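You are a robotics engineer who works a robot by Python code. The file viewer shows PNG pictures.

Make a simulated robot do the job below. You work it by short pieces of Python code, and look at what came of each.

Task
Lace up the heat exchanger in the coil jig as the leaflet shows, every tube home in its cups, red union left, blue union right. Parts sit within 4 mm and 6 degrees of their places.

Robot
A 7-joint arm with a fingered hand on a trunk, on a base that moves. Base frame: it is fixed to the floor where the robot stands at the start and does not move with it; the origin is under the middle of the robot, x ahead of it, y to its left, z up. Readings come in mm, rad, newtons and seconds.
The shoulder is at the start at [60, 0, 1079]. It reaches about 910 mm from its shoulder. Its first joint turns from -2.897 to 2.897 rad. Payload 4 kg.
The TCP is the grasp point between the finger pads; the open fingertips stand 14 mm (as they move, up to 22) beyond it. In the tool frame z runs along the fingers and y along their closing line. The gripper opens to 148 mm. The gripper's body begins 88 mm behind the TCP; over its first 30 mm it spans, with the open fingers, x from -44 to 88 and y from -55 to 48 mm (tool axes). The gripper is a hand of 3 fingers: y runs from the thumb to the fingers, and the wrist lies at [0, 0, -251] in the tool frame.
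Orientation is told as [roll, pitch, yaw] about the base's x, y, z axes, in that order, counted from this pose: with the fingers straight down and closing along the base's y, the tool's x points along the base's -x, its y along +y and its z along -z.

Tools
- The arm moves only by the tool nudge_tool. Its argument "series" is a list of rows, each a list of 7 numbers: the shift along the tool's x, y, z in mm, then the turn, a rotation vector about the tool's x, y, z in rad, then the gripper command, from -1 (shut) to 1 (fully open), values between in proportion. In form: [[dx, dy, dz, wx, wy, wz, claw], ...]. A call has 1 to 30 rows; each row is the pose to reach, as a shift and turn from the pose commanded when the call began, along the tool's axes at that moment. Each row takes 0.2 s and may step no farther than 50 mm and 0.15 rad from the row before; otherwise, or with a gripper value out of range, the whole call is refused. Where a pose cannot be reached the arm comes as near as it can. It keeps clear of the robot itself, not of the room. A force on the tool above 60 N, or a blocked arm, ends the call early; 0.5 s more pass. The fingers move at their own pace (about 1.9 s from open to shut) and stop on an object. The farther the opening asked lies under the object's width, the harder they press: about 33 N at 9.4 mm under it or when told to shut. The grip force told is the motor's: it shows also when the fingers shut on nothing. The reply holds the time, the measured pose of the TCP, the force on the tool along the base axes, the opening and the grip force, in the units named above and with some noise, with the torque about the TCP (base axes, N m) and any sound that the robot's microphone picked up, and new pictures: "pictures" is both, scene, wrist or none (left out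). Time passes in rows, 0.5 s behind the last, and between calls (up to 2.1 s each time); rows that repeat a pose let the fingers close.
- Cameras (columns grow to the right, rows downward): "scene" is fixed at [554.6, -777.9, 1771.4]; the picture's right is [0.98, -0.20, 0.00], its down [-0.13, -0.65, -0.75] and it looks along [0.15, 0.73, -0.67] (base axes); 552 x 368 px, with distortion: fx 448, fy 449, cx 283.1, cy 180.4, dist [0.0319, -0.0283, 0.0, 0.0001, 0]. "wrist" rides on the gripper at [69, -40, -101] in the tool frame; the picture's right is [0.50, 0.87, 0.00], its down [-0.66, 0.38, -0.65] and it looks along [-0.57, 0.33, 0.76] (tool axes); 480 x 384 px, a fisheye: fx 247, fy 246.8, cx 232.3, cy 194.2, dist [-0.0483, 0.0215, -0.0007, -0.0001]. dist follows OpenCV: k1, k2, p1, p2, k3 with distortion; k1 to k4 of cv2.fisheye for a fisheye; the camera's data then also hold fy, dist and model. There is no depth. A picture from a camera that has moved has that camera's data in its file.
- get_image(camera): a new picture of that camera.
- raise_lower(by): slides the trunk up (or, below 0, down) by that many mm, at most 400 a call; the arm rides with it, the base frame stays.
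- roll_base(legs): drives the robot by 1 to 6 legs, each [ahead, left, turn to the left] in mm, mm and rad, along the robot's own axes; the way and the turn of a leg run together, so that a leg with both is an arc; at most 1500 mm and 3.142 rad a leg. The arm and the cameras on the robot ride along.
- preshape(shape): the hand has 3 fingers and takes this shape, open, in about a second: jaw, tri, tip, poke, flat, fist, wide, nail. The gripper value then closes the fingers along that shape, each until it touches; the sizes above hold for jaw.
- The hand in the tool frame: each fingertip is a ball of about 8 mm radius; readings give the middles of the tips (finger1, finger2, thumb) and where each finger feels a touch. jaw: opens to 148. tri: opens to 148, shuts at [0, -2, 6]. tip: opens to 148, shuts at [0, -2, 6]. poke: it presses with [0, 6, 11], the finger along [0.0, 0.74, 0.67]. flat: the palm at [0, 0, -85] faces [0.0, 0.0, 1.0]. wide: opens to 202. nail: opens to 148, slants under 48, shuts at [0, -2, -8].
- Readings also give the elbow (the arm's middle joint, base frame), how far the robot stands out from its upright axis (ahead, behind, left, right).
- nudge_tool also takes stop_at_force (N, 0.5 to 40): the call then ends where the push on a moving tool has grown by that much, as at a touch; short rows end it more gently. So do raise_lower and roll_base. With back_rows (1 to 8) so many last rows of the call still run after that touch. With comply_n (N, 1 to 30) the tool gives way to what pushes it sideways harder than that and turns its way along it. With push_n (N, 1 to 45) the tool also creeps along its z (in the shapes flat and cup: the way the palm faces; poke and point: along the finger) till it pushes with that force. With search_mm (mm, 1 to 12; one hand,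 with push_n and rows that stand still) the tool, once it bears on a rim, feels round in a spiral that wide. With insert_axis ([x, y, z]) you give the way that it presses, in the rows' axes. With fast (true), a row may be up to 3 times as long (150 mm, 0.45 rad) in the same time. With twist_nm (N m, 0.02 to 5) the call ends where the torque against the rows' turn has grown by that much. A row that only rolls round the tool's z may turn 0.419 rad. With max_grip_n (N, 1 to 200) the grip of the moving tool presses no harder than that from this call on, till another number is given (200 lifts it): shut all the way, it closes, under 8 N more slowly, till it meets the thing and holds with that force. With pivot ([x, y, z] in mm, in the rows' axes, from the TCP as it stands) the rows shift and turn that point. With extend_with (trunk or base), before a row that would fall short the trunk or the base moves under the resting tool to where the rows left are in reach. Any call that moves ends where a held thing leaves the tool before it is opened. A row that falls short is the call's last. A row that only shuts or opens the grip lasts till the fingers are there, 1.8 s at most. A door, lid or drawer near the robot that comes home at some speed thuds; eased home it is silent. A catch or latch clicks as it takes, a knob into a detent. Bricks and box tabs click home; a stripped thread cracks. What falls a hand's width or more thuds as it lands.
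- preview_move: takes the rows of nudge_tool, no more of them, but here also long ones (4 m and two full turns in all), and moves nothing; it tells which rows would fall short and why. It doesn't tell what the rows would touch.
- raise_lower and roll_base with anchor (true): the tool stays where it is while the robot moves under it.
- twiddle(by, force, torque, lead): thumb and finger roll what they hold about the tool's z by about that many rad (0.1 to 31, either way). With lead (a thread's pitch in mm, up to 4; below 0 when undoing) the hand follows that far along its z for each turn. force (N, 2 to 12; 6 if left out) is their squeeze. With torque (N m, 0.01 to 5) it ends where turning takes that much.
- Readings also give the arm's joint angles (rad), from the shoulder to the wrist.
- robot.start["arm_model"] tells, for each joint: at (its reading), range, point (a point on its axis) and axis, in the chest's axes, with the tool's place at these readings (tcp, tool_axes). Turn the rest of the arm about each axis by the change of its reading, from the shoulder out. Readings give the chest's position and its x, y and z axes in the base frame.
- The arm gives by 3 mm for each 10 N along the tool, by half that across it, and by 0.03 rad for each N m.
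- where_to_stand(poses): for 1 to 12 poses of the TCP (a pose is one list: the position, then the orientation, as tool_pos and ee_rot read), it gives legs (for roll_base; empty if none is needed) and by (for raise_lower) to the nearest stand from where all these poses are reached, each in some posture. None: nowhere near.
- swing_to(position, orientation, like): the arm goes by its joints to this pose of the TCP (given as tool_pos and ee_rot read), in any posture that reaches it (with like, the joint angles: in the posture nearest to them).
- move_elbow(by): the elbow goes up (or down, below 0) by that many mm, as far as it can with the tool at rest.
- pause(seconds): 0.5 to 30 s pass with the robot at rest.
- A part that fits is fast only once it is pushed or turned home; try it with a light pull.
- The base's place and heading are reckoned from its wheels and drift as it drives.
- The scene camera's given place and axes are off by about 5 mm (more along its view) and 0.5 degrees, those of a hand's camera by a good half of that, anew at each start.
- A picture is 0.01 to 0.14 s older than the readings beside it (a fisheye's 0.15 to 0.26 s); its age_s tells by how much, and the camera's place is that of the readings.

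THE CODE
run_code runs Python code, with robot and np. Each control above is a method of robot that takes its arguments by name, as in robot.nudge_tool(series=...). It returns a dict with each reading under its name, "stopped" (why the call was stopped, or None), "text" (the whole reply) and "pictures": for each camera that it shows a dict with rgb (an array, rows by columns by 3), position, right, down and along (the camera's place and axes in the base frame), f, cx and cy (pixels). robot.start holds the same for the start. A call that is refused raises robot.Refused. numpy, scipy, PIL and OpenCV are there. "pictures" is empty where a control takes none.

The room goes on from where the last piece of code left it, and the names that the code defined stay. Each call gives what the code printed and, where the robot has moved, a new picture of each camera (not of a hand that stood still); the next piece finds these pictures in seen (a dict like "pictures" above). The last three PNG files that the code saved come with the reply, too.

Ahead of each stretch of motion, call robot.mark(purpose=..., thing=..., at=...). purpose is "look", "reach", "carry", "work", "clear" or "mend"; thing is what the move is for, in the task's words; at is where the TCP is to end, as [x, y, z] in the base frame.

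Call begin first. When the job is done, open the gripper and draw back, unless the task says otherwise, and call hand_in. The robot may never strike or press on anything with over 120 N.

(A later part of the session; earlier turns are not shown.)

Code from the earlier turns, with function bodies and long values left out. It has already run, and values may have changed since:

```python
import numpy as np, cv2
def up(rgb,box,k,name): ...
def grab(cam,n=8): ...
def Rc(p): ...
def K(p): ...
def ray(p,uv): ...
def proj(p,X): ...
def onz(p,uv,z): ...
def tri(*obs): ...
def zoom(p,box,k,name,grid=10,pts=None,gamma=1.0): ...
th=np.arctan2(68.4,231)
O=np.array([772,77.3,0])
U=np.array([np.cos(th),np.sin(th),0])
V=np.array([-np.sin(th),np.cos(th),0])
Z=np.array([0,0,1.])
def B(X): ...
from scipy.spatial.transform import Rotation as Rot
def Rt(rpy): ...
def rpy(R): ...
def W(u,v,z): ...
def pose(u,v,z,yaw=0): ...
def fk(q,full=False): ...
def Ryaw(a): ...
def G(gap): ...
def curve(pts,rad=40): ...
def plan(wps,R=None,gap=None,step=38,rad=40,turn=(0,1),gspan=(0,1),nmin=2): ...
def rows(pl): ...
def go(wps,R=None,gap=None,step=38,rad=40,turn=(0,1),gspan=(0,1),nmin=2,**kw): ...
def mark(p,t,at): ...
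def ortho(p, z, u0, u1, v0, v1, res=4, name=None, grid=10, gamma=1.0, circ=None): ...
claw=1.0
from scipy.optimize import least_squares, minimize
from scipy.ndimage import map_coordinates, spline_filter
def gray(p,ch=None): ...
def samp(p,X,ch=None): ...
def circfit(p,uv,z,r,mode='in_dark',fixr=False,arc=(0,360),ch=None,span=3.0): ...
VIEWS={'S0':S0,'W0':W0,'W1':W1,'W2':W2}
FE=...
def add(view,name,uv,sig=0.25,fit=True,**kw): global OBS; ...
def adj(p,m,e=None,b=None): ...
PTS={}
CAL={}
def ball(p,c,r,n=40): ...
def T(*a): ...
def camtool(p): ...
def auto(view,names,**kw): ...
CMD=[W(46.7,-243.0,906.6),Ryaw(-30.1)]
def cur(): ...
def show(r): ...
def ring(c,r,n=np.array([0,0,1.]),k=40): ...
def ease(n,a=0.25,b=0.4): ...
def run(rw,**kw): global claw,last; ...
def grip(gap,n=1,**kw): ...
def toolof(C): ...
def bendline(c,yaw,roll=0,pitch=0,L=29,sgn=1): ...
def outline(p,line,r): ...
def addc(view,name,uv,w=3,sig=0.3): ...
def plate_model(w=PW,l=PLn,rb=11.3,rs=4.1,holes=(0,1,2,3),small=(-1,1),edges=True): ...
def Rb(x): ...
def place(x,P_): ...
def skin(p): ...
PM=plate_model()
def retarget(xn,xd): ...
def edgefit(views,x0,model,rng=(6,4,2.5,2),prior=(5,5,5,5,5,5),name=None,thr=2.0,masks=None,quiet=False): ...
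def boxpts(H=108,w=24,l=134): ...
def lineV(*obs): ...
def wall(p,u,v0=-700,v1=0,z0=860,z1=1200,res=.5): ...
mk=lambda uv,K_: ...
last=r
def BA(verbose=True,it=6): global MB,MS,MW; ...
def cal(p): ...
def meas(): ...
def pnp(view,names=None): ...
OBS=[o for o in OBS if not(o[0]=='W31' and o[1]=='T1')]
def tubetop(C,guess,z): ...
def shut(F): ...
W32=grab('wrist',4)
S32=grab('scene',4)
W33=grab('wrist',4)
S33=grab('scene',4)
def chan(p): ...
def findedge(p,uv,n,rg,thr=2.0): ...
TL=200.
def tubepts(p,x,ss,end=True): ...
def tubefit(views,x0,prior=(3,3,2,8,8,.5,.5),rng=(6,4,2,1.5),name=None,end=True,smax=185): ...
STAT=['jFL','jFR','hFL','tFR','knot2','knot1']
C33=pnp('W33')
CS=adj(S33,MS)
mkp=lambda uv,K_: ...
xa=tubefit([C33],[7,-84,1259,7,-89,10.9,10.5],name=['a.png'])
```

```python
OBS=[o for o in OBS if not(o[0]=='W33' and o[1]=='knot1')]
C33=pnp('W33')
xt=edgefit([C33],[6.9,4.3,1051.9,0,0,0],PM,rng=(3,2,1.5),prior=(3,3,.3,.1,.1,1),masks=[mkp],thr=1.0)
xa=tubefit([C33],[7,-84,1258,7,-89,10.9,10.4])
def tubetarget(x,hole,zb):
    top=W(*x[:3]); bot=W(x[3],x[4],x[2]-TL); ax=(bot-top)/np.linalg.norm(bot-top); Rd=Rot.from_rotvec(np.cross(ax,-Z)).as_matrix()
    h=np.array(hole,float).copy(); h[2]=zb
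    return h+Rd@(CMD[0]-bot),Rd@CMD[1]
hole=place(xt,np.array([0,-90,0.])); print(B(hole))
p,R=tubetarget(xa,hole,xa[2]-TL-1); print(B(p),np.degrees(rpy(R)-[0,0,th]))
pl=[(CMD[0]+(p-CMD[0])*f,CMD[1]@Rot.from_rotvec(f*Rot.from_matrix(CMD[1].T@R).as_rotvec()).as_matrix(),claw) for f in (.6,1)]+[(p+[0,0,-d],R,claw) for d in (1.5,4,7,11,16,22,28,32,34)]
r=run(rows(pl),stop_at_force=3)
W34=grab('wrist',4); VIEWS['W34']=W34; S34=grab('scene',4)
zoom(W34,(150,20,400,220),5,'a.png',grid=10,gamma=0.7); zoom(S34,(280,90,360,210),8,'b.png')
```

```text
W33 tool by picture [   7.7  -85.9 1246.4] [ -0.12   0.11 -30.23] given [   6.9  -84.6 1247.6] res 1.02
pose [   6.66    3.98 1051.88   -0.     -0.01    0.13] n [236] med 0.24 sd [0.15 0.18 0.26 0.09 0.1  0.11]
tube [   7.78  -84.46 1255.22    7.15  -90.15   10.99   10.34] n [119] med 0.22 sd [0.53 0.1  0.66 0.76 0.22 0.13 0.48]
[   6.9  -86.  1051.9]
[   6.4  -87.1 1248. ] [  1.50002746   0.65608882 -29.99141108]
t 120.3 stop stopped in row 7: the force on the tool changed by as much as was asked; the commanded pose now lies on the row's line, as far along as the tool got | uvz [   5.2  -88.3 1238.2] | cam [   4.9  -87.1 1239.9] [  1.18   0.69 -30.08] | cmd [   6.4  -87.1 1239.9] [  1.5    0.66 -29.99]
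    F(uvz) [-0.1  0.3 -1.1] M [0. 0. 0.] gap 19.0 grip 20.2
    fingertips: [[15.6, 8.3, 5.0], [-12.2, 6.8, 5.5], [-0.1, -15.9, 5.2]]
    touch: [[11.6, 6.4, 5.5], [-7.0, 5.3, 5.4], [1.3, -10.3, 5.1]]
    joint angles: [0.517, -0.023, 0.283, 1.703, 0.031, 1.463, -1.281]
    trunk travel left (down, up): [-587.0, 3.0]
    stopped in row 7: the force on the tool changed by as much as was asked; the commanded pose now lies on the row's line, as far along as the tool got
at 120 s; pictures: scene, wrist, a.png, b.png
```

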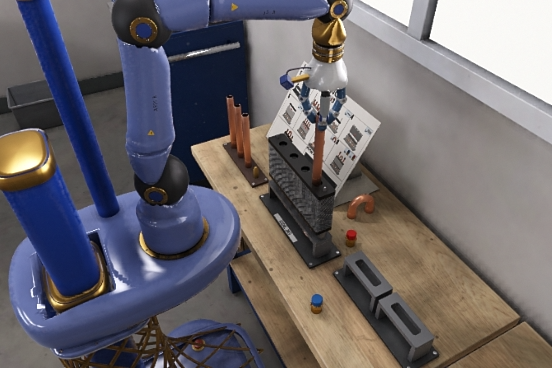

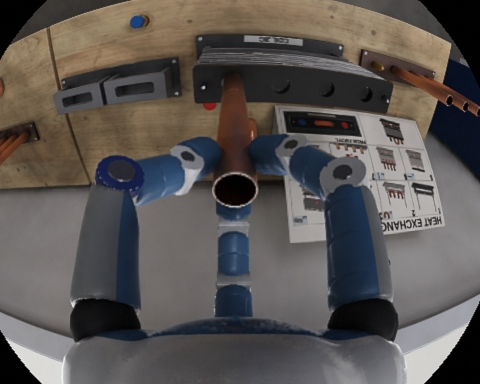

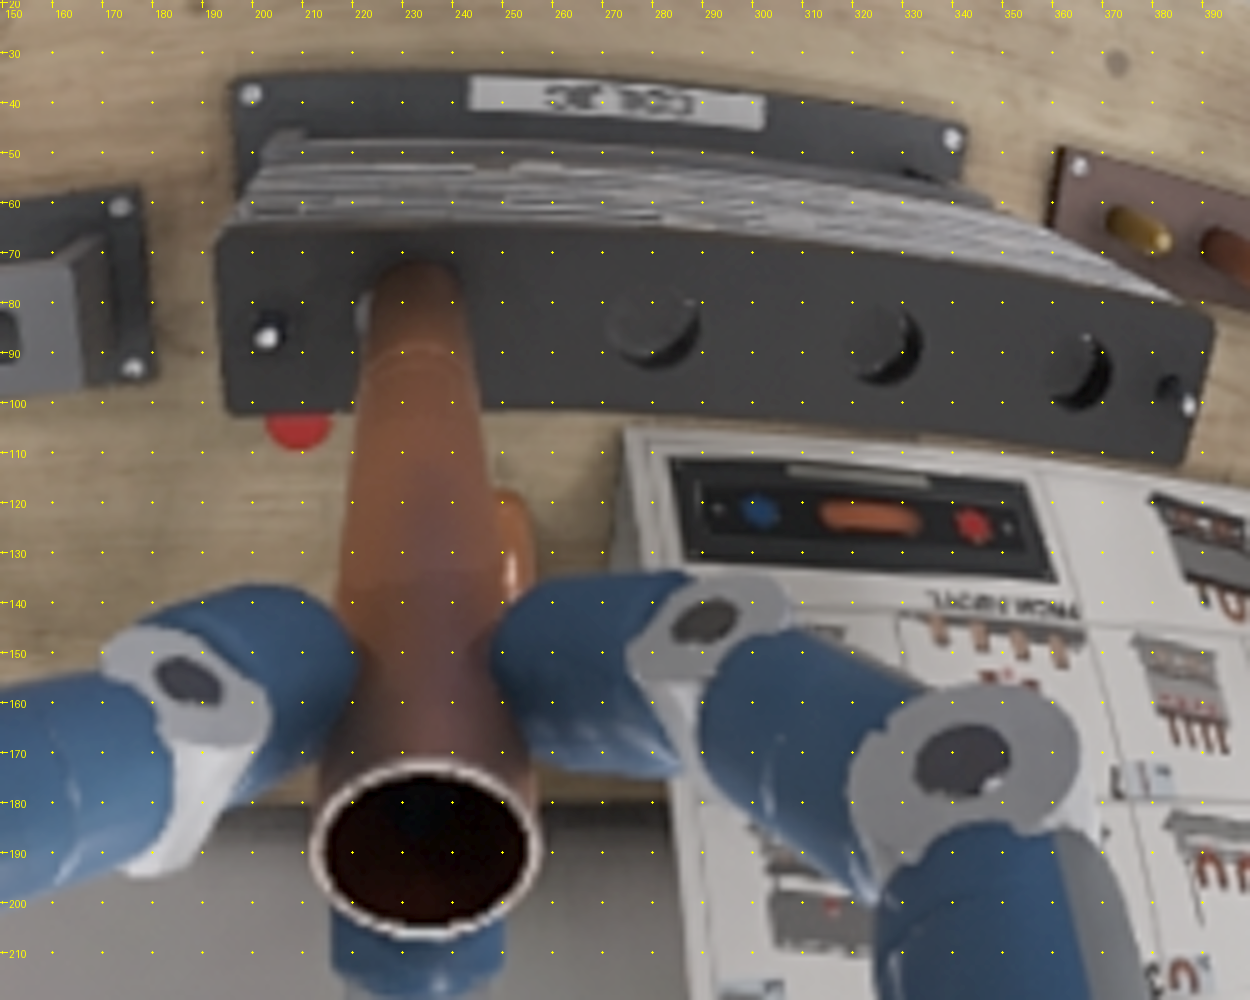

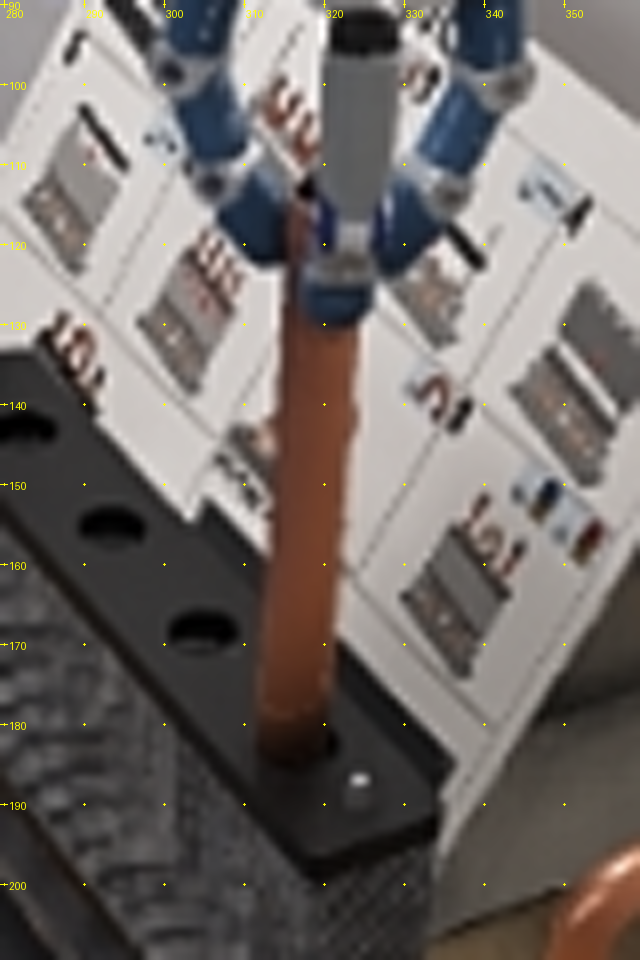

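```python
def look(view,extra=True):
    p=VIEWS[view]; c=cal(p); names=[]
    for n in ['jFL','jFR','hFL','tFR','tBR','knot2']:
        uv=proj(c,PTS[n])
        if 8<uv[0]<472 and 8<uv[1]<130 and np.hypot(uv[0]-232,uv[1]-194)<238:
            z,r_,m=FE[n]; uv2,rr,q=circfit(p,uv,PTS[n][2],r_,m,span=4)
            if q>4 and abs(rr-r_)<1.3: add(view,n,uv2,.25,False); names.append(n)
    C=pnp(view)
    return C
C34=look('W34'); CS=adj(S34,MS)
xt=edgefit([C34],[6.9,4.3,1051.9,0,0,0],PM,rng=(3,2,1.5),prior=(3,3,.3,.1,.1,1),masks=[mkp],thr=1.0)
xa=tubefit([C34],[5,-86,1248,2,-84,11,10.4],name=['a.png'])
def scene_off(CS,x,ss=np.arange(45,186,4.)):
    X,Tg=tubepts(CS,x,ss); uv=proj(CS,X); tg=proj(CS,X+.3*Tg)-uv; tg/=np.linalg.norm(tg,axis=1,keepdims=True); n=np.c_[-tg[:,1],tg[:,0]]; n*=np.sign(n[:,:1])
    m,ok=findedge(CS,uv,n,2.5); e=((m-uv)*n).sum(1); k=len(ss); mid=(e[:k]+e[k:])/2*np.linalg.norm(X[:k]-CS['position'],axis=1)/448; g=ok[:k]&ok[k:]
    a=np.polyfit(ss[g],mid[g],1); print('scene: offset to its right (mm) at top %.1f bottom %.1f'%(a[1],a[1]+a[0]*TL),'rms',np.std(mid[g]-np.polyval(a,ss[g])).round(2))
scene_off(CS,xa); scene_off(adj(S33,MS),np.array([7.78,-84.46,1255.22,7.15,-90.15,10.99,10.34]))
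```

```text
W34 tool by picture [   6.2  -87.4 1238.6] [  1.16   0.65 -30.13] given [   4.9  -87.1 1239.9] res 3.43
pose [   6.72    4.15 1051.98   -0.     -0.01    0.05] n [233] med 0.26 sd [0.16 0.18 0.26 0.09 0.1  0.12]
tube [   7.06  -86.68 1247.42    2.42  -82.58   11.13   10.42] n [121] med 0.22 sd [0.54 0.1  0.64 0.71 0.22 0.13 0.48]
scene: offset to its right (mm) at top -3.9 bottom 1.4 rms 0.68
scene: offset to its right (mm) at top -3.2 bottom -0.1 rms 0.67
at 120 s; pictures: a.png
```

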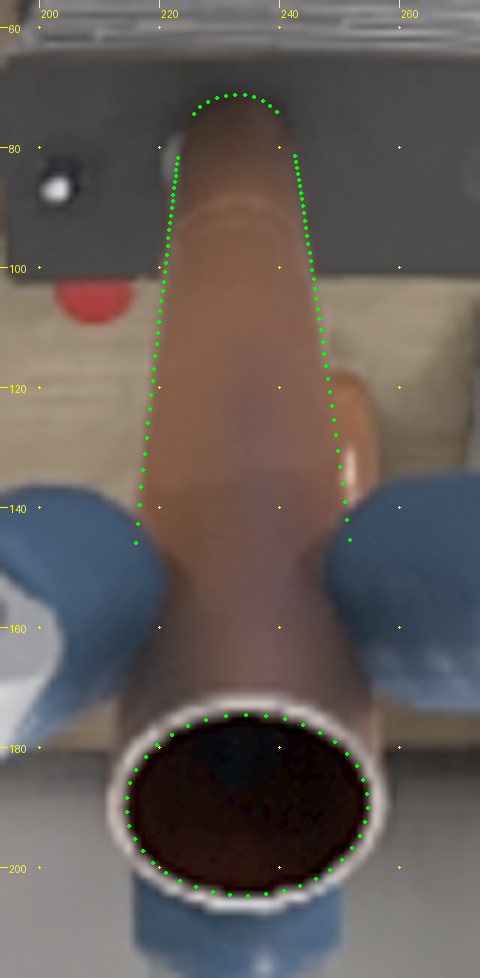

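```python
TL=198.
src_=None
def tubepts(p,x,ss,end=True):
    top=W(*x[:3]); ax=W(x[3],x[4],x[2]-TL)-top; ax/=np.linalg.norm(ax); R_=x[5]; out=[]; tg=[]
    w=p['position']-top; w=w-(w@ax)*ax; D=np.linalg.norm(w); e1=w/D; e2=np.cross(ax,e1); c=R_/D
    for sg in(-1,1):
        out.append(top+ss[:,None]*ax+R_*(c*e1+sg*np.sqrt(1-c*c)*e2)); tg.append(np.tile(ax,(len(ss),1)))
    if p['model']=='fisheye':
        t=np.linspace(0,2*np.pi,40,endpoint=False); out.append(top+9.65*(np.cos(t)[:,None]*e1+np.sin(t)[:,None]*e2)); tg.append(-np.sin(t)[:,None]*e1+np.cos(t)[:,None]*e2)
        if end:
            t=np.linspace(-.9,.9,11); out.append(top+TL*ax+x[6]*(np.cos(t)[:,None]*e1+np.sin(t)[:,None]*e2)); tg.append(-np.sin(t)[:,None]*e1+np.cos(t)[:,None]*e2)
    return np.concatenate(out),np.concatenate(tg)
xa=tubefit([C34],[5,-86,1250,2,-84,11,10.4]); scene_off(CS,xa)
def inhand(C,x):
    pt,R=toolof(C); f=lambda X: np.round([(X-pt)@(R@np.array([-.866,.5,0])),(X-pt)@(R@np.array([.5,.866,0])),(X-pt)@R[:,2]],1)
    print('in hand (ahead,left,down): top',f(W(*x[:3])),'end',f(W(x[3],x[4],x[2]-TL)))
inhand(C34,xa)
x32=tubefit([cal(W32)],[-10,246,1198,-10,246,11,10.4]); inhand(cal(W32),x32)
x33=tubefit([C33],[6,-84,1258,7,-90,11,10.4]); inhand(C33,x33)
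mark('mend','first tube',W(6.9,-85.8,1243))
hole=place(xt,np.array([0,-90,0.]))
p,R=tubetarget(xa,hole,xa[2]-TL+3); print(B(p),np.degrees(rpy(R)-[0,0,th]))
def slerp(Ra,Rb_,f): return Ra@Rot.from_rotvec(f*Rot.from_matrix(Ra.T@Rb_).as_rotvec()).as_matrix()
p0,Ra=cur()
pl=[(p0+[0,0,2.5],Ra,claw)]+[(p0+[0,0,2.5]+(p-p0-[0,0,2.5])*f,slerp(Ra,R,f),claw) for f in (.3,.7,.93,1,1,1)]
r=run(rows(pl))
W35=grab('wrist',4); VIEWS['W35']=W35; S35=grab('scene',4)
C35=look('W35'); CS=adj(S35,MS)
xt=edgefit([C35],[6.9,4.3,1051.9,0,0,0],PM,rng=(3,2,1.5),prior=(3,3,.3,.1,.1,1),masks=[mkp],thr=1.0)
xa=tubefit([C35],[6.8,-85.8,1253,6.8,-85.8,11,10.4],name=['a.png']); scene_off(CS,xa); inhand(C35,xa)
```

```text
tube [   5.31  -86.73 1249.48    1.6   -82.66   10.96   10.45] n [120] med 0.22 sd [0.53 0.1  0.63 0.7  0.21 0.13 0.48]
scene: offset to its right (mm) at top -2.2 bottom 1.5 rms 0.73
in hand (ahead,left,down): top [ -0.8   0.9 -10.9] end [ -4.6   0.4 187.2]
tube [ -11.53  247.1  1197.7    -9.29  246.18   10.76   10.47] n [119] med 0.13 sd [0.52 0.1  0.63 0.7  0.19 0.12 0.48]
in hand (ahead,left,down): top [ -1.5   0.6 -10.6] end [  1.   -0.5 187.4]
tube [   6.24  -84.47 1257.06    6.47  -90.04   10.88   10.39] n [119] med 0.18 sd [0.52 0.1  0.64 0.72 0.21 0.13 0.48]
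in hand (ahead,left,down): top [ -1.5   1.4 -10.7] end [ -0.7  -4.  187.3]
[   8.1  -86.4 1243. ] [  1.017645    -0.8631486  -29.99053936]
t 122.2 stop None | uvz [   6.1  -87.9 1241.7] | cam [   7.7  -85.2 1241.5] [  1.29  -0.27 -30.11] | cmd [   8.1  -86.4 1243. ] [  1.02  -0.86 -29.99]
    F(uvz) [-0.3 -0.  -1.9] M [ 0.01  0.02 -0.02] gap 19.0 grip 20.3
    mean force: [-0.39, -0.25, -0.88]
    fingertips: [[15.6, 8.3, 5.0], [-12.2, 6.8, 5.5], [-0.1, -15.9, 5.2]]
    touch: [[11.3, 5.1, 5.0], [-7.5, 5.4, 5.0], [1.4, -11.2, 4.7]]
    joint angles: [0.513, -0.03, 0.284, 1.702, 0.028, 1.454, -1.278]
    trunk travel left (down, up): [-587.0, 3.0]
W35 tool by picture [   7.9  -86.9 1241.2] [  1.2   -0.34 -30.16] given [   7.7  -85.2 1241.5] res 0.19
pose [   6.79    4.07 1052.05    0.     -0.01    0.09] n [245] med 0.26 sd [0.15 0.18 0.26 0.1  0.1  0.11]
tube [   7.39  -85.91 1251.78    5.21  -84.96   10.92   10.41] n [119] med 0.24 sd [0.54 0.1  0.62 0.73 0.21 0.13 0.48]
scene: offset to its right (mm) at top -1.9 bottom -0.0 rms 0.58
in hand (ahead,left,down): top [ -0.4   1.1 -10.6] end [ -5.6  -1.  187.3]
at 122 s; pictures: scene, wrist, a.png
```

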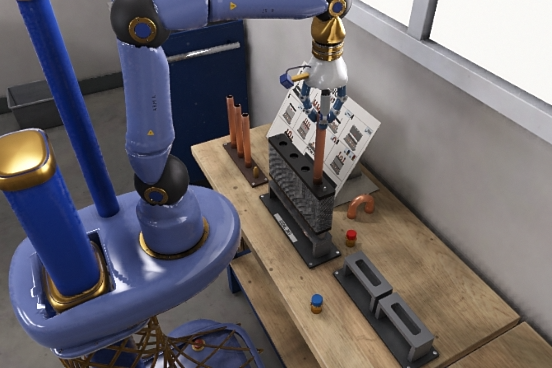

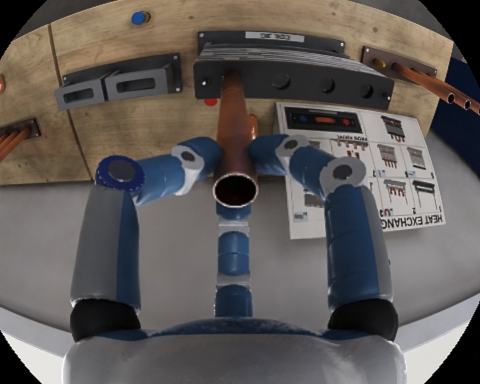

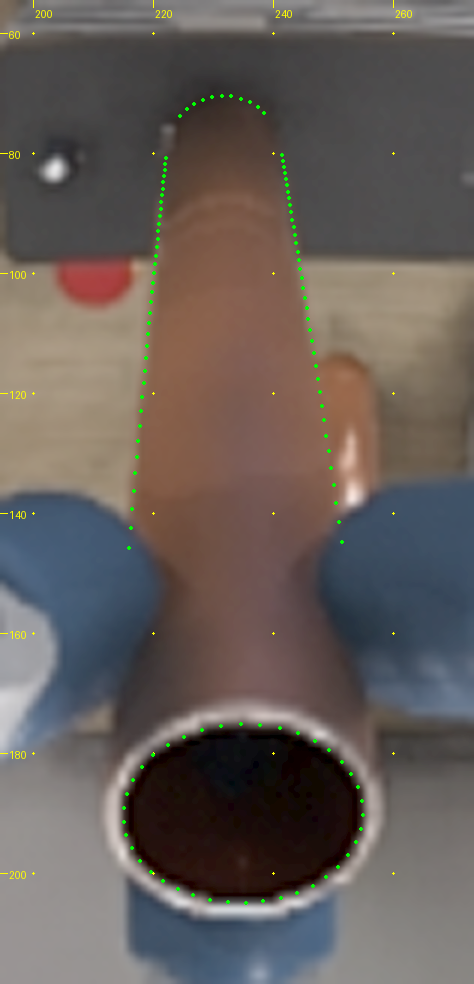

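```python
mark('carry','first tube',W(6.9,-85.8,1078))
p0,R=cur(); p=p0+1.6*U-0.9*V
pl=[(p,R,claw)]+[(p+[0,0,-d],R,claw) for d in (.7,2,4,7,11,16,22,28,32,34)]
r=run(rows(pl),stop_at_force=3)
def tubelook(name,hv,img=True):
    w=grab('wrist',4); VIEWS[name]=w; s=grab('scene',4); C=look(name); CS=adj(s,MS); pt=B(toolof(C)[0])
    col=proj(C,W(6.9,hv,1052))[0]
    xt=edgefit([C],[6.9,4.3,1051.9,0,0,0],PM,rng=(3,2,1.5),prior=(3,3,.3,.1,.1,1),masks=[lambda uv,K_: (K_!='s1')&(K_!='s-1')&(np.abs(uv[:,0]-col)>17)],thr=1.0)
    free=pt[2]-187>1050.5
    xa=tubefit([C],[pt[0]-1,pt[1]+1,pt[2]+10.7,6.9,hv,11,10.4],name=['a.png'] if img else None,end=free,smax=min(185,pt[2]+10-1058)); scene_off(CS,xa,np.arange(45,min(186,pt[2]+10-1058),4.)); inhand(C,xa)
    hole=place(xt,np.array([0,hv-4.3,0.])); print('hole',B(hole))
    return xa,hole
xa,hole=tubelook('W36',-85.7)
```

```text
t 125.2 stop None | uvz [   8.8  -88.7 1207.5] | cam [   9.   -87.3 1207.8] [  1.33  -0.27 -30.04] | cmd [   9.7  -87.3 1209. ] [  1.02  -0.86 -29.99]
    F(uvz) [ 0.4  0.4 -1.9] M [ 0.03 -0.02 -0.02] gap 19.0 grip 20.0
    fingertips: [[15.6, 8.3, 5.0], [-12.2, 6.8, 5.5], [-0.1, -15.9, 5.2]]
    touch: [[11.0, 5.6, 5.1], [-7.1, 4.8, 4.9], [0.7, -11.0, 5.3]]
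    joint angles: [0.508, -0.019, 0.281, 1.796, 0.026, 1.351, -1.276]
    trunk travel left (down, up): [-587.0, 3.0]
W36 tool by picture [   9.9  -87.3 1207.9] [  1.34  -0.32 -30.15] given [   9.   -87.3 1207.8] res 0.24
pose [   6.84    3.52 1052.13    0.03   -0.01    0.12] n [230] med 0.25 sd [0.15 0.17 0.25 0.09 0.1  0.11]
tube [   9.51  -86.24 1218.37    6.31  -85.61   10.98   10.4 ] n [96] med 0.21 sd [0.65 0.1  0.76 3.27 0.3  0.25 0.5 ]
scene: offset to its right (mm) at top -3.2 bottom 1.3 rms 0.72
in hand (ahead,left,down): top [ -0.2   1.2 -10.5] end [ -6.7  -1.6 187.4]
hole [   7.   -86.5 1052.1]
at 125 s; pictures: scene, wrist, a.png
```

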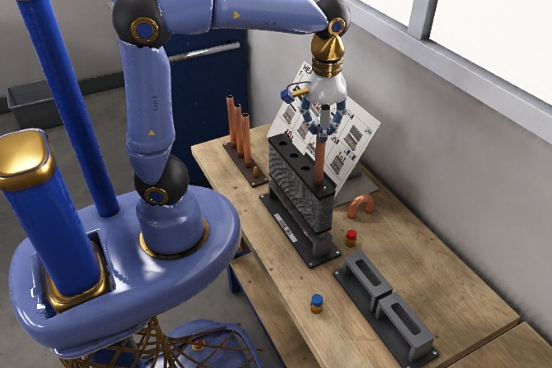

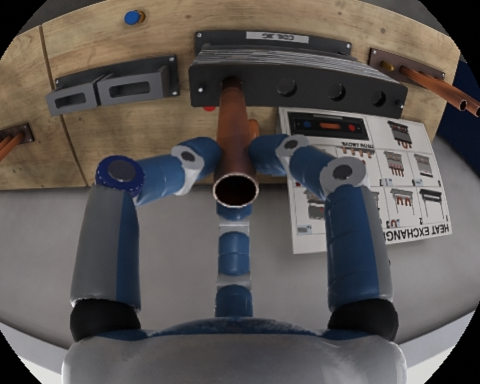

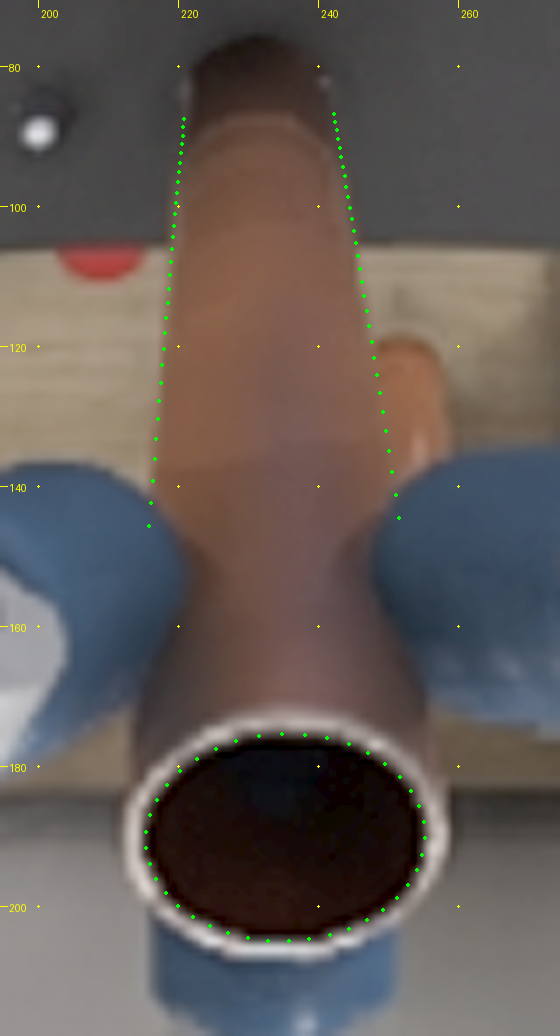

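```python
p0,R=cur(); p=p0-2.5*U+0.2*V; p1=p.copy(); p1[2]=p0[2]-25; p[2]=1070
r=go([p1,p],step=14,rad=10,stop_at_force=8)
W37=grab('wrist',4); S37=grab('scene',4)
zoom(W37,(100,60,400,260),4,'a.png',grid=20,gamma=0.7); zoom(S37,(260,130,360,270),8,'b.png',gamma=0.6)
```

```text
t 131.3 stop stopped in row 14: the force on the tool changed by as much as was asked; the commanded pose now lies on the row's line, as far along as the tool got | uvz [   5.8  -87.7 1079. ] | cam [   6.5  -85.7 1079.1] [  1.24  -0.32 -30.16] | cmd [   7.2  -87.1 1079.1] [  1.02  -0.86 -29.99]
    F(uvz) [4.5 0.8 1.2] M [ 0.02 -0.07  0.01] gap 18.8 grip 19.6
    fingertips: [[13.8, 9.1, 4.9], [-12.6, 7.1, 5.7], [-0.1, -15.9, 5.2]]
    touch: [[10.5, 5.6, 5.2], [-7.1, 5.9, 6.1], [0.9, -10.6, 4.9]]
    joint angles: [0.482, 0.087, 0.272, 2.093, -0.005, 0.948, -1.251]
    trunk travel left (down, up): [-587.0, 3.0]
    stopped in row 14: the force on the tool changed by as much as was asked; the commanded pose now lies on the row's line, as far along as the tool got
at 131 s; pictures: scene, wrist, a.png, b.png
```

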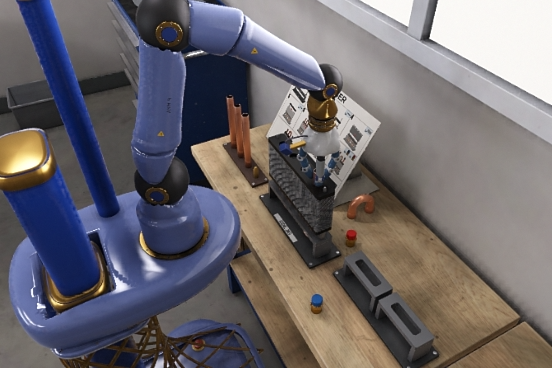

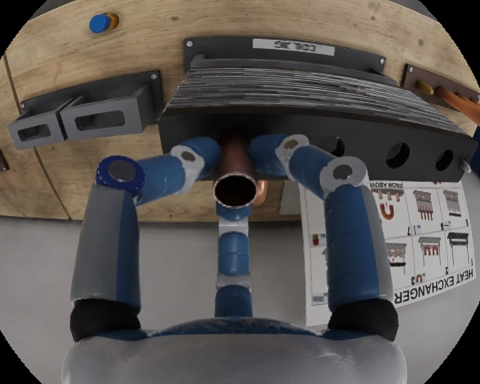

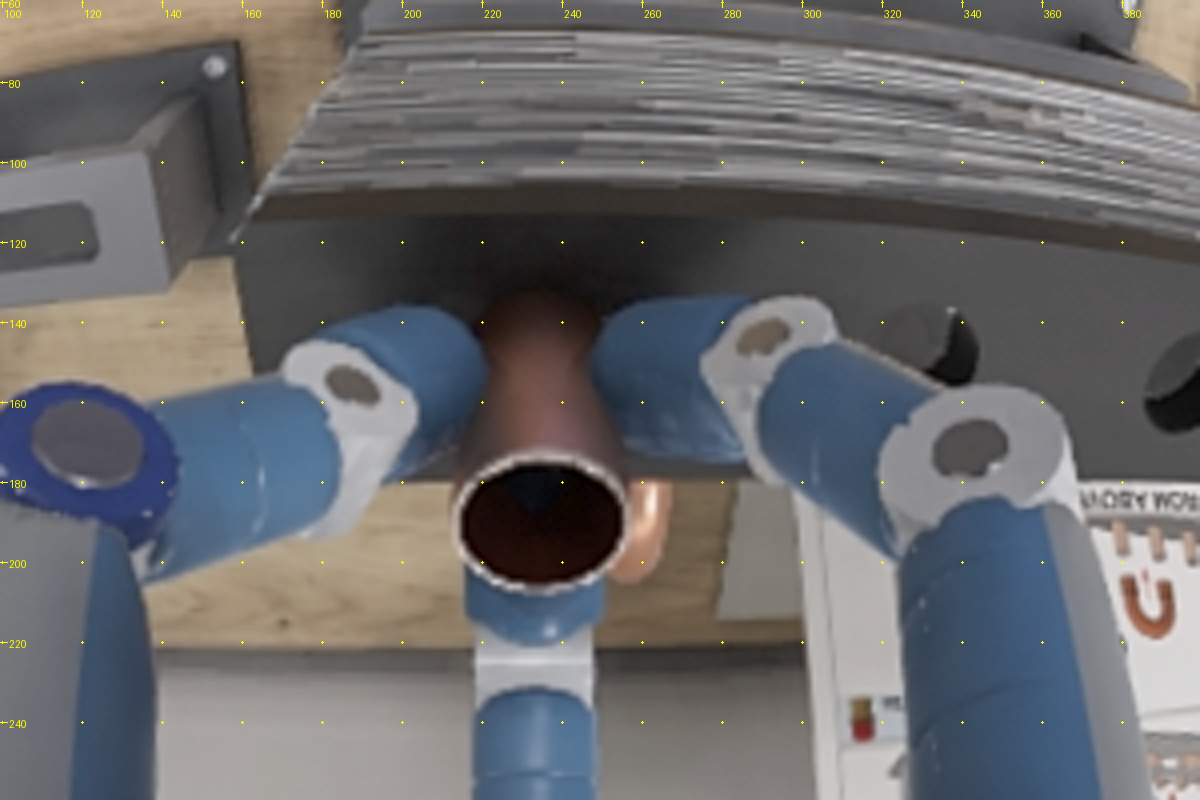

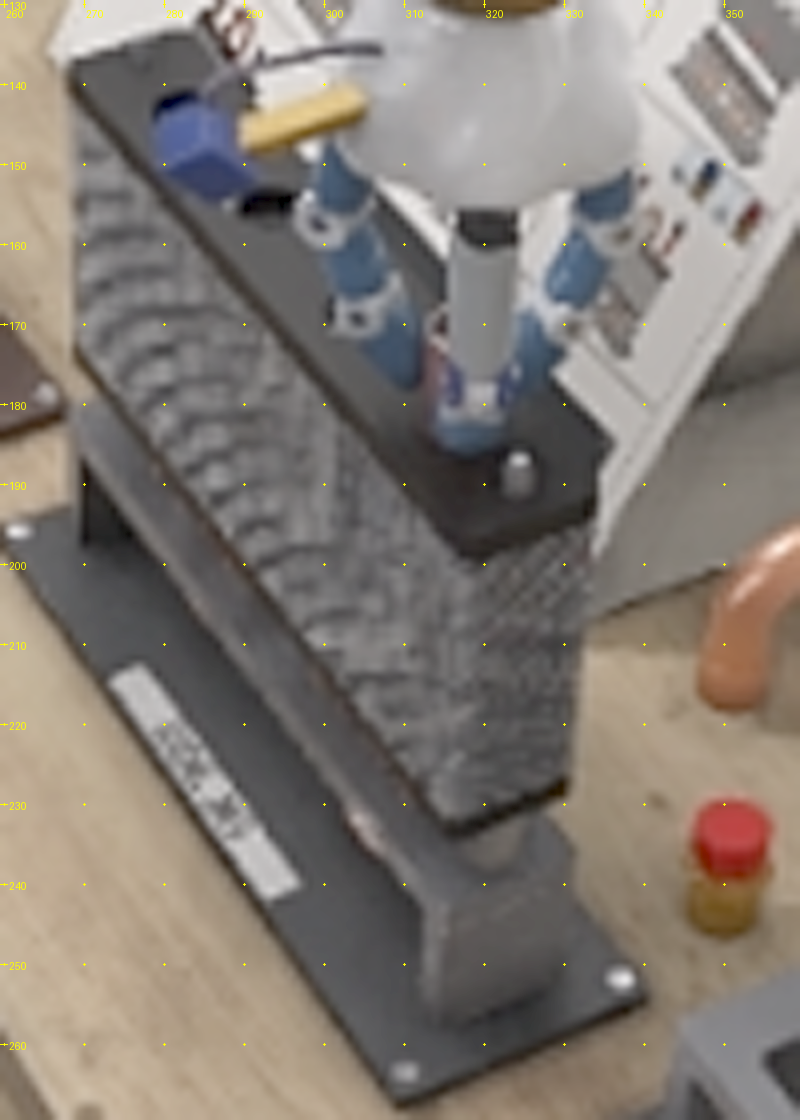

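```python
print(B(PTS['c1']),B(PTS['k3']))
for v,n,box in [('W2','c1',(212,98,256,140)),('W9','k3',(138,105,180,145))]:
    C=CAL[v]; c=PTS[n]; best=[]
    w=c-C['position']; w[2]=0; w/=np.linalg.norm(w); a0=np.degrees(np.arctan2(w@V,w@U)); a=np.radians(np.linspace(a0-75,a0+75,50)); E=np.cos(a)[:,None]*U+np.sin(a)[:,None]*V
    for d in np.arange(10,28,.5):
        for rho in np.arange(9,12.1,.25):
            f=lambda dd: samp(C,c-Z*(d+dd)+rho*E,(1,0,0))
            best.append((np.mean(np.minimum(f(0)-f(2.5),f(0)-f(-2.5))),d,rho))
    best.sort(reverse=True); print(v,np.round(best[:4],1).tolist())
    _,d,rho=best[0]; zoom(C,box,20,'a.png' if v=='W2' else 'b.png',grid=10,pts=proj(C,c-Z*d+rho*E[::3]),gamma=0.6)
```

```text
[  46.5 -240.5  909. ] [  6.5 -25.3 909.3]
W2 [[10.0, 16.0, 10.0], [9.7, 17.0, 10.2], [9.6, 17.5, 10.5], [9.6, 15.5, 9.8]]
W9 [[11.3, 17.0, 10.2], [11.1, 17.5, 10.5], [10.6, 16.5, 10.0], [9.9, 18.0, 10.8]]
at 131 s; pictures: a.png, b.png
```

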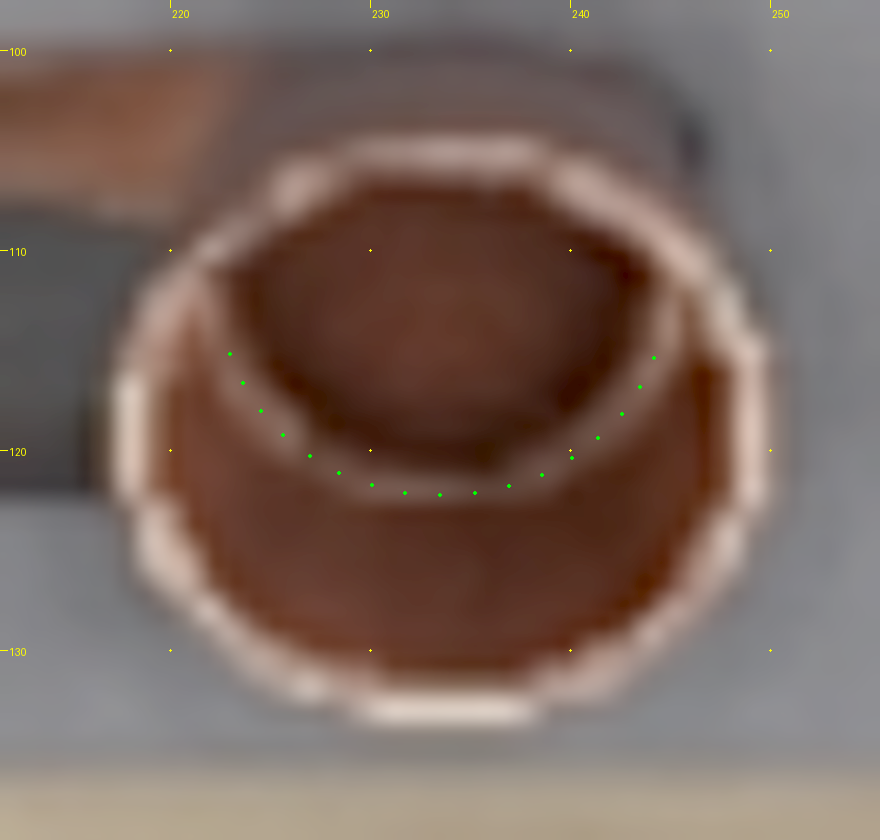

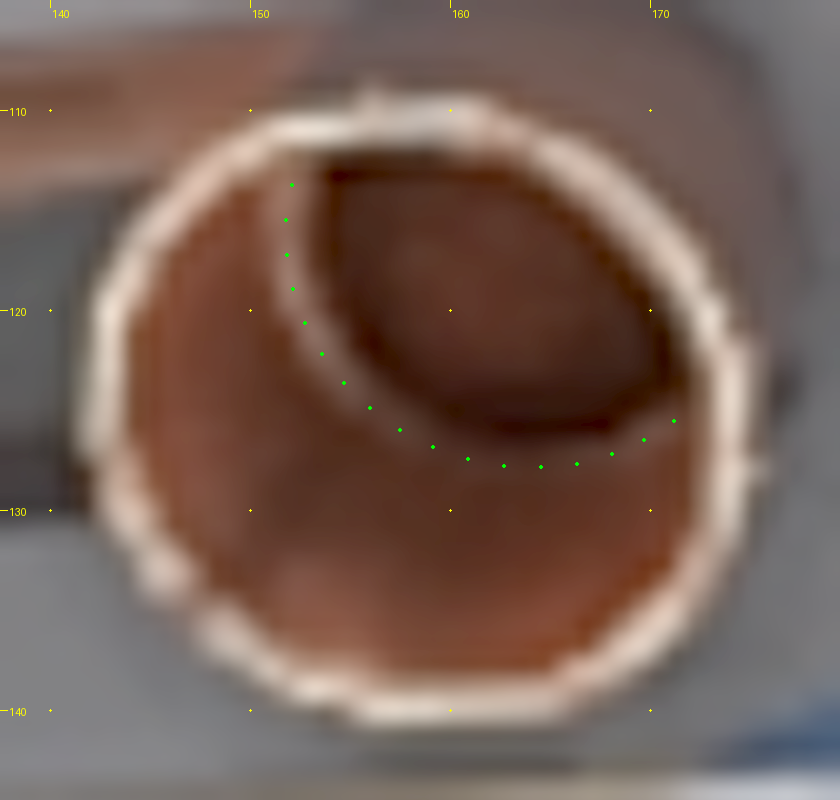

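```python
mark('work','first tube',W(6.9,-85.8,1078))
p0,R=cur()
r=run(rows([(p0+0.8*U+[0,0,-d],R,claw) for d in (1.5,3,4.5,5.5,6)]),stop_at_force=14)
```

```text
t 132.8 stop None | uvz [   5.6  -87.2 1078.1] | cam [   7.5  -87.  1078.3] [  1.23  -0.61 -30.23] | cmd [   8.   -87.1 1073.1] [  1.02  -0.86 -29.99]
    F(uvz) [ 0.9  0.6 13.1] M [0.04 0.02 0.  ] gap 19.4 grip 20.0
    fingertips: [[14.4, 8.5, 4.3], [-12.7, 7.1, 4.8], [-0.1, -15.9, 5.2]]
    touch: [[11.1, 6.1, 5.0], [-7.1, 5.7, 4.9], [0.9, -10.6, 5.5]]
    joint angles: [0.478, 0.093, 0.272, 2.094, -0.012, 0.941, -1.243]
    trunk travel left (down, up): [-587.0, 3.0]
at 133 s; pictures: scene, wrist
```

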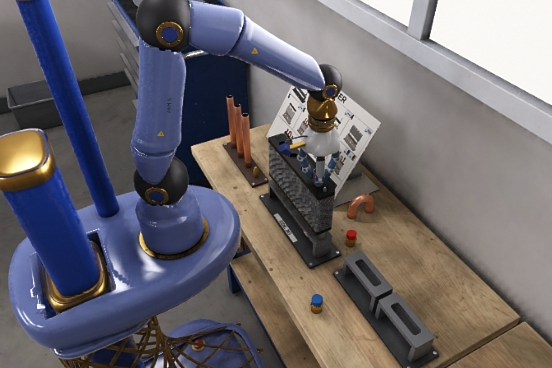

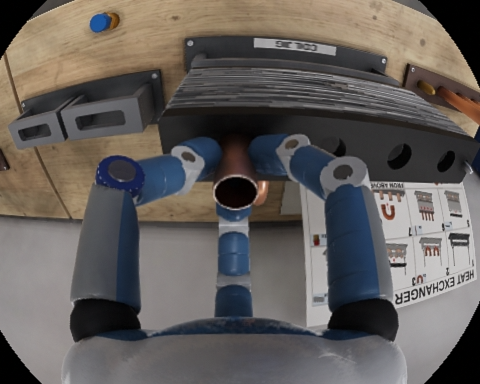

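```python
def release(thing,up=5.,gap=42):
    mark('clear',thing,CMD[0]+[0,0,40])
    p0,R=cur(); p=p0+[0,0,up]
    return run(rows([(p,R,claw),(p,R,G(gap)),(p,R,G(gap))]),max_grip_n=40)
def reach_tube(n,thing,name):
    T_=PTS[n].copy(); g=T_+1.0*U+0.3*V; g[2]=1017; mark('reach',thing,g)
    p0=cur()[0]; a=p0.copy(); a[2]=1122; b=g.copy(); b[2]=1122
    go([a,b,g],R=Ryaw(-30),gap=40,step=44,rad=[18,55],turn=(.1,.6),gspan=(.5,1))
    w=grab('wrist',4); VIEWS[name]=w; C=cal(w); X=tubetop(C,T_,1027.1); d=X-toolof(C)[0]; d[2]=0; print('off',round(d@U,1),round(d@V,1)); return d
release('first tube')
d=reach_tube('T2','second tube','W38')
```

```text
t 134.5 stop None | uvz [   5.4  -87.  1078.1] | cam [   6.8  -85.7 1076.6] [  1.07  -0.52 -30.19] | cmd [   8.   -87.1 1078.1] [  1.02  -0.86 -29.99]
    F(uvz) [ 0.5 -0.7  1. ] M [-0.   -0.01  0.  ] gap 42.3 grip 0.1
    mean force: [0.08, -0.18, 0.13]
    fingertips: [[24.8, 14.4, 4.6], [-25.4, 14.4, 5.8], [0.2, -29.3, 6.2]]
    joint angles: [0.476, 0.093, 0.272, 2.094, -0.012, 0.942, -1.241]
    trunk travel left (down, up): [-587.0, 3.0]
t 138.3 stop None | uvz [ -12.7  304.7 1018. ] | cam [ -11.8  307.1 1017.5] [  0.01   0.21 -30.24] | cmd [ -10.3  305.4 1017. ] [  0.   0. -30.]
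    F(uvz) [ 0.2 -0.5 -0.6] M [-0.05  0.01  0.  ] gap 40.3 grip 0.1
    fingertips: [[24.3, 13.9, 5.2], [-24.0, 14.8, 6.4], [-0.4, -27.7, 6.4]]
    joint angles: [-0.297, 0.531, 0.613, 1.775, -0.361, 0.949, 0.017]
    trunk travel left (down, up): [-587.0, 3.0]
top [ -13.5  306.3 1027.1] r 9.78 q 7.8
off -1.8 -0.8
at 138 s; pictures: scene, wrist
```

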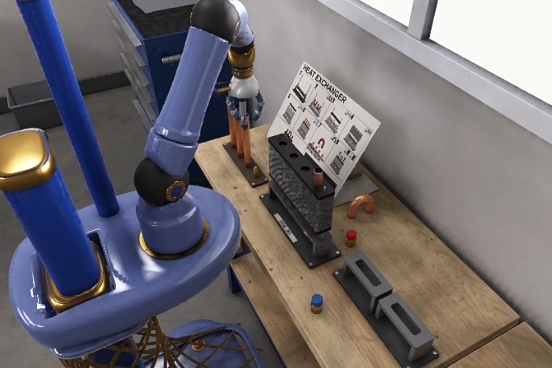

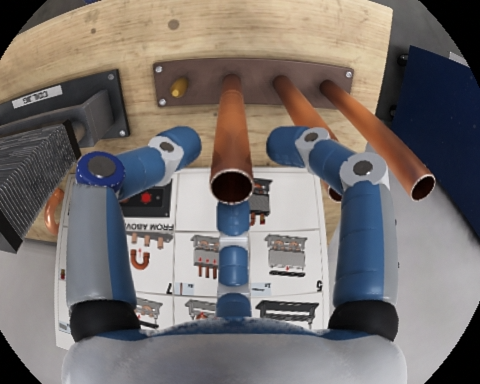

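```python
def take_tube(d,thing,hv):
    p0,R=cur(); p=p0+d
    run(rows([(p,R,-1.)]+[(p,R,-1.)]*3),max_grip_n=20)
    if last['grip_force']<12: shut(20)
    assert 14<last['finger_gap']<23
    mark('carry',thing,W(6.9,hv,1078))
    a=p.copy(); a[2]=1150; b=W(-2,max(215,hv+120),1275)
    pl=plan([a,b,W(8,hv-1,1275),W(8,hv-1,1245)],R=Ryaw(-30),step=38,rad=[45,50,22])
    pl=pl+[pl[-1]]*2
    if len(pl)>30: 
        pl=plan([a,b,W(8,hv-1,1275),W(8,hv-1,1245)],R=Ryaw(-30),step=48,rad=[45,50,22]); pl=pl+[pl[-1]]*2
    return run(rows(pl))
take_tube(-0.8*U-0.6*V,'second tube',-25.7)
xa,hole=tubelook('W39',-25.7)
```

```text
t 140.2 stop None | uvz [ -13.3  305.2 1017.9] | cam [ -10.6  306.2 1016.1] [  0.07   0.2  -30.13] | cmd [ -11.1  304.8 1017. ] [  0.   0. -30.]
    F(uvz) [ 0.3 -0.3  0. ] M [ 0.01  0.02 -0.01] gap 17.5 grip 19.8
    mean force: [0.22, 0.06, 0.07]
    fingertips: [[15.4, 9.1, 4.9], [-13.0, 5.3, 5.8], [0.3, -12.7, 4.2]]
    touch: [[12.4, 7.5, 5.4], [-8.1, 4.6, 5.1], [0.6, -7.9, 5.0]]
    joint angles: [-0.295, 0.527, 0.613, 1.778, -0.361, 0.948, 0.017]
    trunk travel left (down, up): [-587.0, 3.0]
t 144.9 stop None | uvz [   7.8  -26.3 1244.4] | cam [   8.2  -26.  1244.4] [ -0.06   0.27 -30.18] | cmd [   8.   -26.7 1245. ] [  0.   0. -30.]
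    F(uvz) [-0.2 -0.4 -2.8] M [-0.01  0.03  0.02] gap 17.5 grip 19.6
    mean force: [0.63, -0.05, -1.06]
    fingertips: [[17.3, 8.5, 5.2], [-12.9, 7.7, 4.9], [-0.5, -11.9, 5.4]]
    touch: [[11.7, 8.8, 5.2], [-8.2, 6.1, 5.6], [0.6, -7.1, 4.4]]
    joint angles: [0.33, -0.037, 0.281, 1.702, 0.01, 1.477, -1.091]
    trunk travel left (down, up): [-587.0, 3.0]
W39 tool by picture [   9.3  -27.  1244. ] [ -0.07   0.21 -30.25] given [   8.2  -26.  1244.4] res 0.13
pose [   5.92    4.3  1052.08    0.     -0.01   -0.32] n [240] med 0.36 sd [0.15 0.18 0.26 0.1  0.1  0.1 ]
tube [  10.28  -22.09 1253.75    7.76  -28.06   11.02   10.37] n [118] med 0.24 sd [0.57 0.11 0.67 0.73 0.22 0.13 0.48]
scene: offset to its right (mm) at top -2.4 bottom 0.6 rms 0.72
in hand (ahead,left,down): top [ 0.9  5.  -9.8] end [ -0.8  -1.2 188.2]
hole [   5.8  -25.7 1052.1]
at 145 s; pictures: scene, wrist, a.png
```

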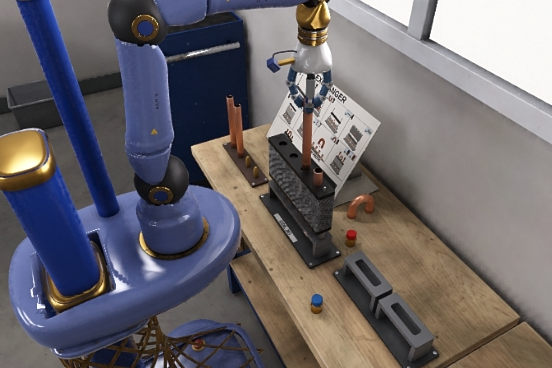

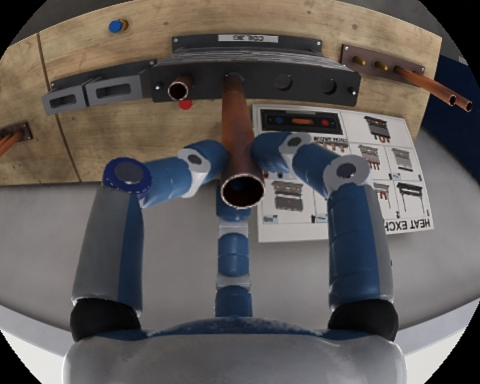

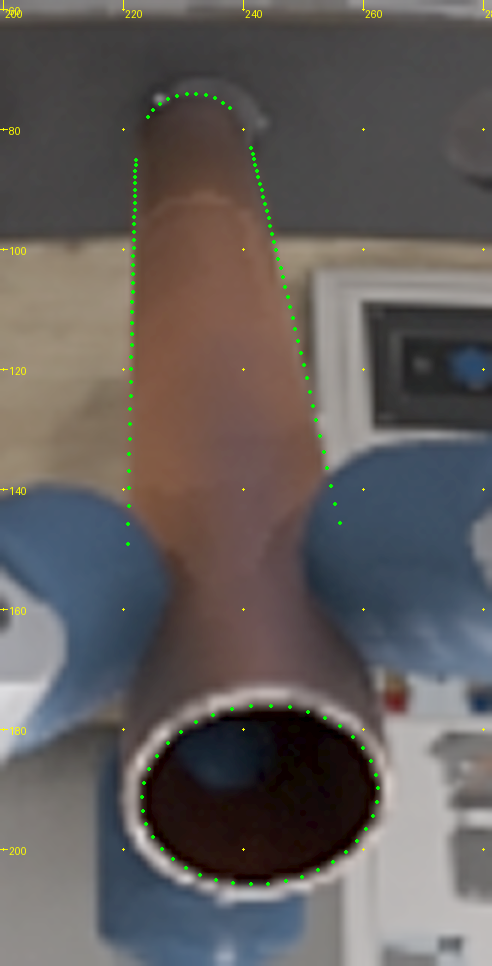

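```python
def enter(xa,hole,F=3):
    p0,R=cur(); top=W(*xa[:3]); bot=W(xa[3],xa[4],xa[2]-TL); d1=hole-bot; d1[2]=0; d2=hole-top; d2[2]=0; h=bot[2]-1052
    pl=[(p0+0.6*d1,R,claw),(p0+d1+[0,0,-.3],R,claw),(p0+d1+[0,0,-1],R,claw)]
    for dep,f in ((-1,0),(1.5,0),(4.5,0),(8,.25),(12,.6),(17,.9),(22,1),(27,1),(31,1),(33,1)):
        pl.append((p0+d1+(d2-d1)*f+[0,0,-max(h+dep,1.5)],R,claw))
    return run(rows(pl),stop_at_force=F)
r=enter(xa,hole)
xa,hole=tubelook('W40',-25.7)
```

```text
t 148.0 stop None | uvz [   1.2  -31.5 1208.4] | cam [   3.   -28.7 1207.7] [ -0.02   0.14 -30.13] | cmd [   3.5  -30.3 1208.3] [  0.   0. -30.]
    F(uvz) [ 0.3  0.1 -1.4] M [ 0.02 -0.01  0.04] gap 17.2 grip 20.1
    fingertips: [[16.3, 10.7, 4.6], [-13.1, 6.9, 5.0], [-0.5, -11.9, 5.4]]
    touch: [[12.0, 8.9, 5.0], [-7.2, 5.5, 5.3], [1.2, -6.5, 5.2]]
    joint angles: [0.332, -0.049, 0.271, 1.831, 0.014, 1.36, -1.107]
    trunk travel left (down, up): [-587.0, 3.0]
W40 tool by picture [   3.   -30.3 1207.6] [ -0.08   0.11 -30.29] given [   3.   -28.7 1207.7] res 0.19
pose [   6.27    4.53 1052.1    -0.     -0.     -0.04] n [217] med 0.25 sd [0.15 0.16 0.24 0.1  0.1  0.09]
tube [   4.02  -26.08 1217.42    4.53  -25.46   10.99   10.4 ] n [94] med 0.23 sd [0.64 0.1  0.76 3.3  0.33 0.27 0.5 ]
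scene: offset to its right (mm) at top -2.4 bottom 2.2 rms 1.26
in hand (ahead,left,down): top [ 1.   4.3 -9.8] end [  1.9   4.9 188.2]
hole [   6.2  -25.5 1052.1]
at 148 s; pictures: scene, wrist, a.png
```

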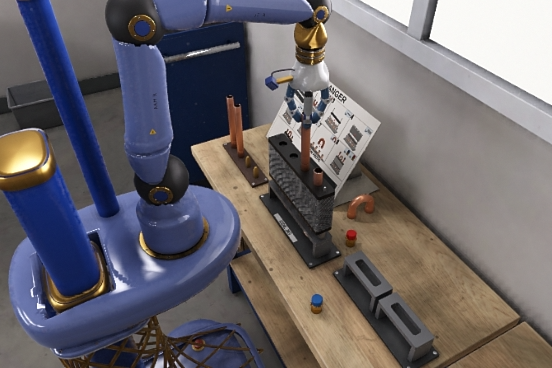

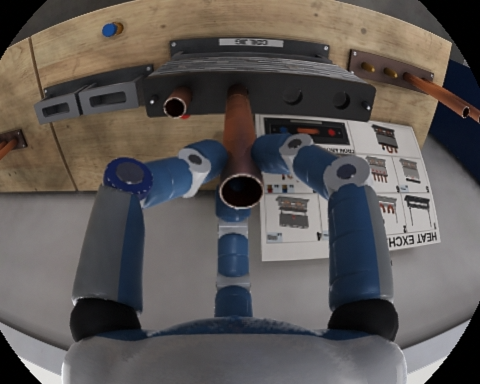

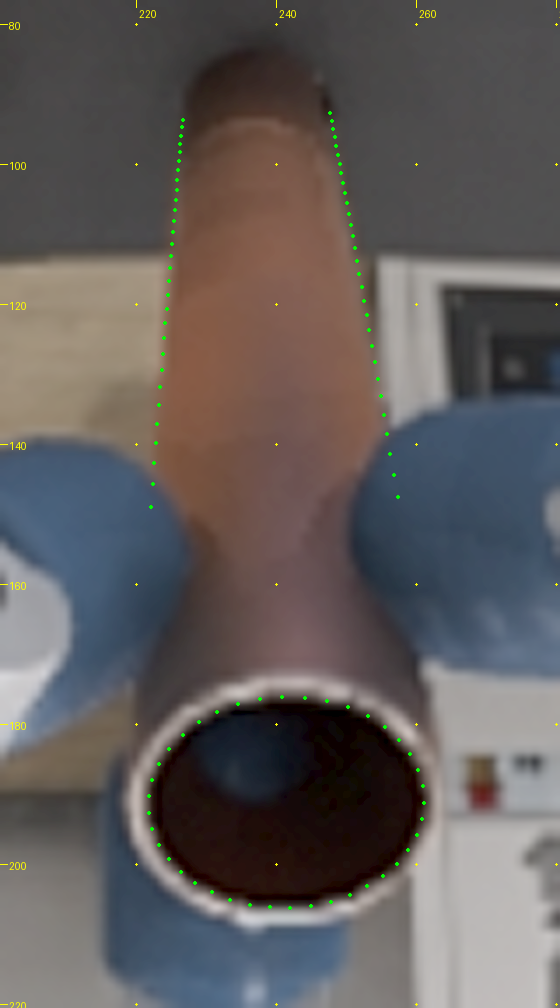

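```python
def slide(xa,hole):
    p0,R=cur(); d=hole-W(*xa[:3]); d[2]=0; d=d+0.5*U; p=p0+d; p1=p.copy(); p1[2]=p0[2]-25; p[2]=1072
    r=go([p1,p],step=14,rad=10,stop_at_force=14)
    w=grab('wrist',4); C=cal(w); pt=B(toolof(C)[0])
    uv,rr,q=circfit(C,proj(C,W(6.7,hole@V-O@V,1089)),1089,9.8,'in_dark',span=5); z=C['position'][2]-(C['position'][2]-1089)*9.85/rr
    print('tube top by its size: z %.1f'%z,B(onz(C,uv,z))); return r
r=slide(xa,hole)
```

```text
t 154.3 stop stopped in row 15: the force on the tool changed by as much as was asked; the commanded pose now lies on the row's line, as far along as the tool got | uvz [   5.4  -30.3 1079. ] | cam [   5.1  -28.8 1077.6] [ -0.16   0.17 -30.28] | cmd [   6.2  -29.7 1077.6] [  0.   0. -30.]
    F(uvz) [-0.1 -0.5 -2.2] M [-0.01 -0.01 -0.01] gap 16.5 grip 20.2
    fingertips: [[14.6, 8.9, 2.5], [-11.4, 7.6, 3.8], [0.0, -11.6, 4.4]]
    touch: [[10.9, 8.7, 2.9], [-8.3, 6.6, 5.3], [0.6, -7.4, 5.4]]
    joint angles: [0.304, 0.077, 0.271, 2.108, -0.026, 0.96, -1.061]
    trunk travel left (down, up): [-588.0, 2.0]
    stopped in row 15: the force on the tool changed by as much as was asked; the commanded pose now lies on the row's line, as far along as the tool got
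tube top by its size: z 1090.1 [   5.8  -25.3 1090.1]
at 154 s; pictures: scene, wrist
```

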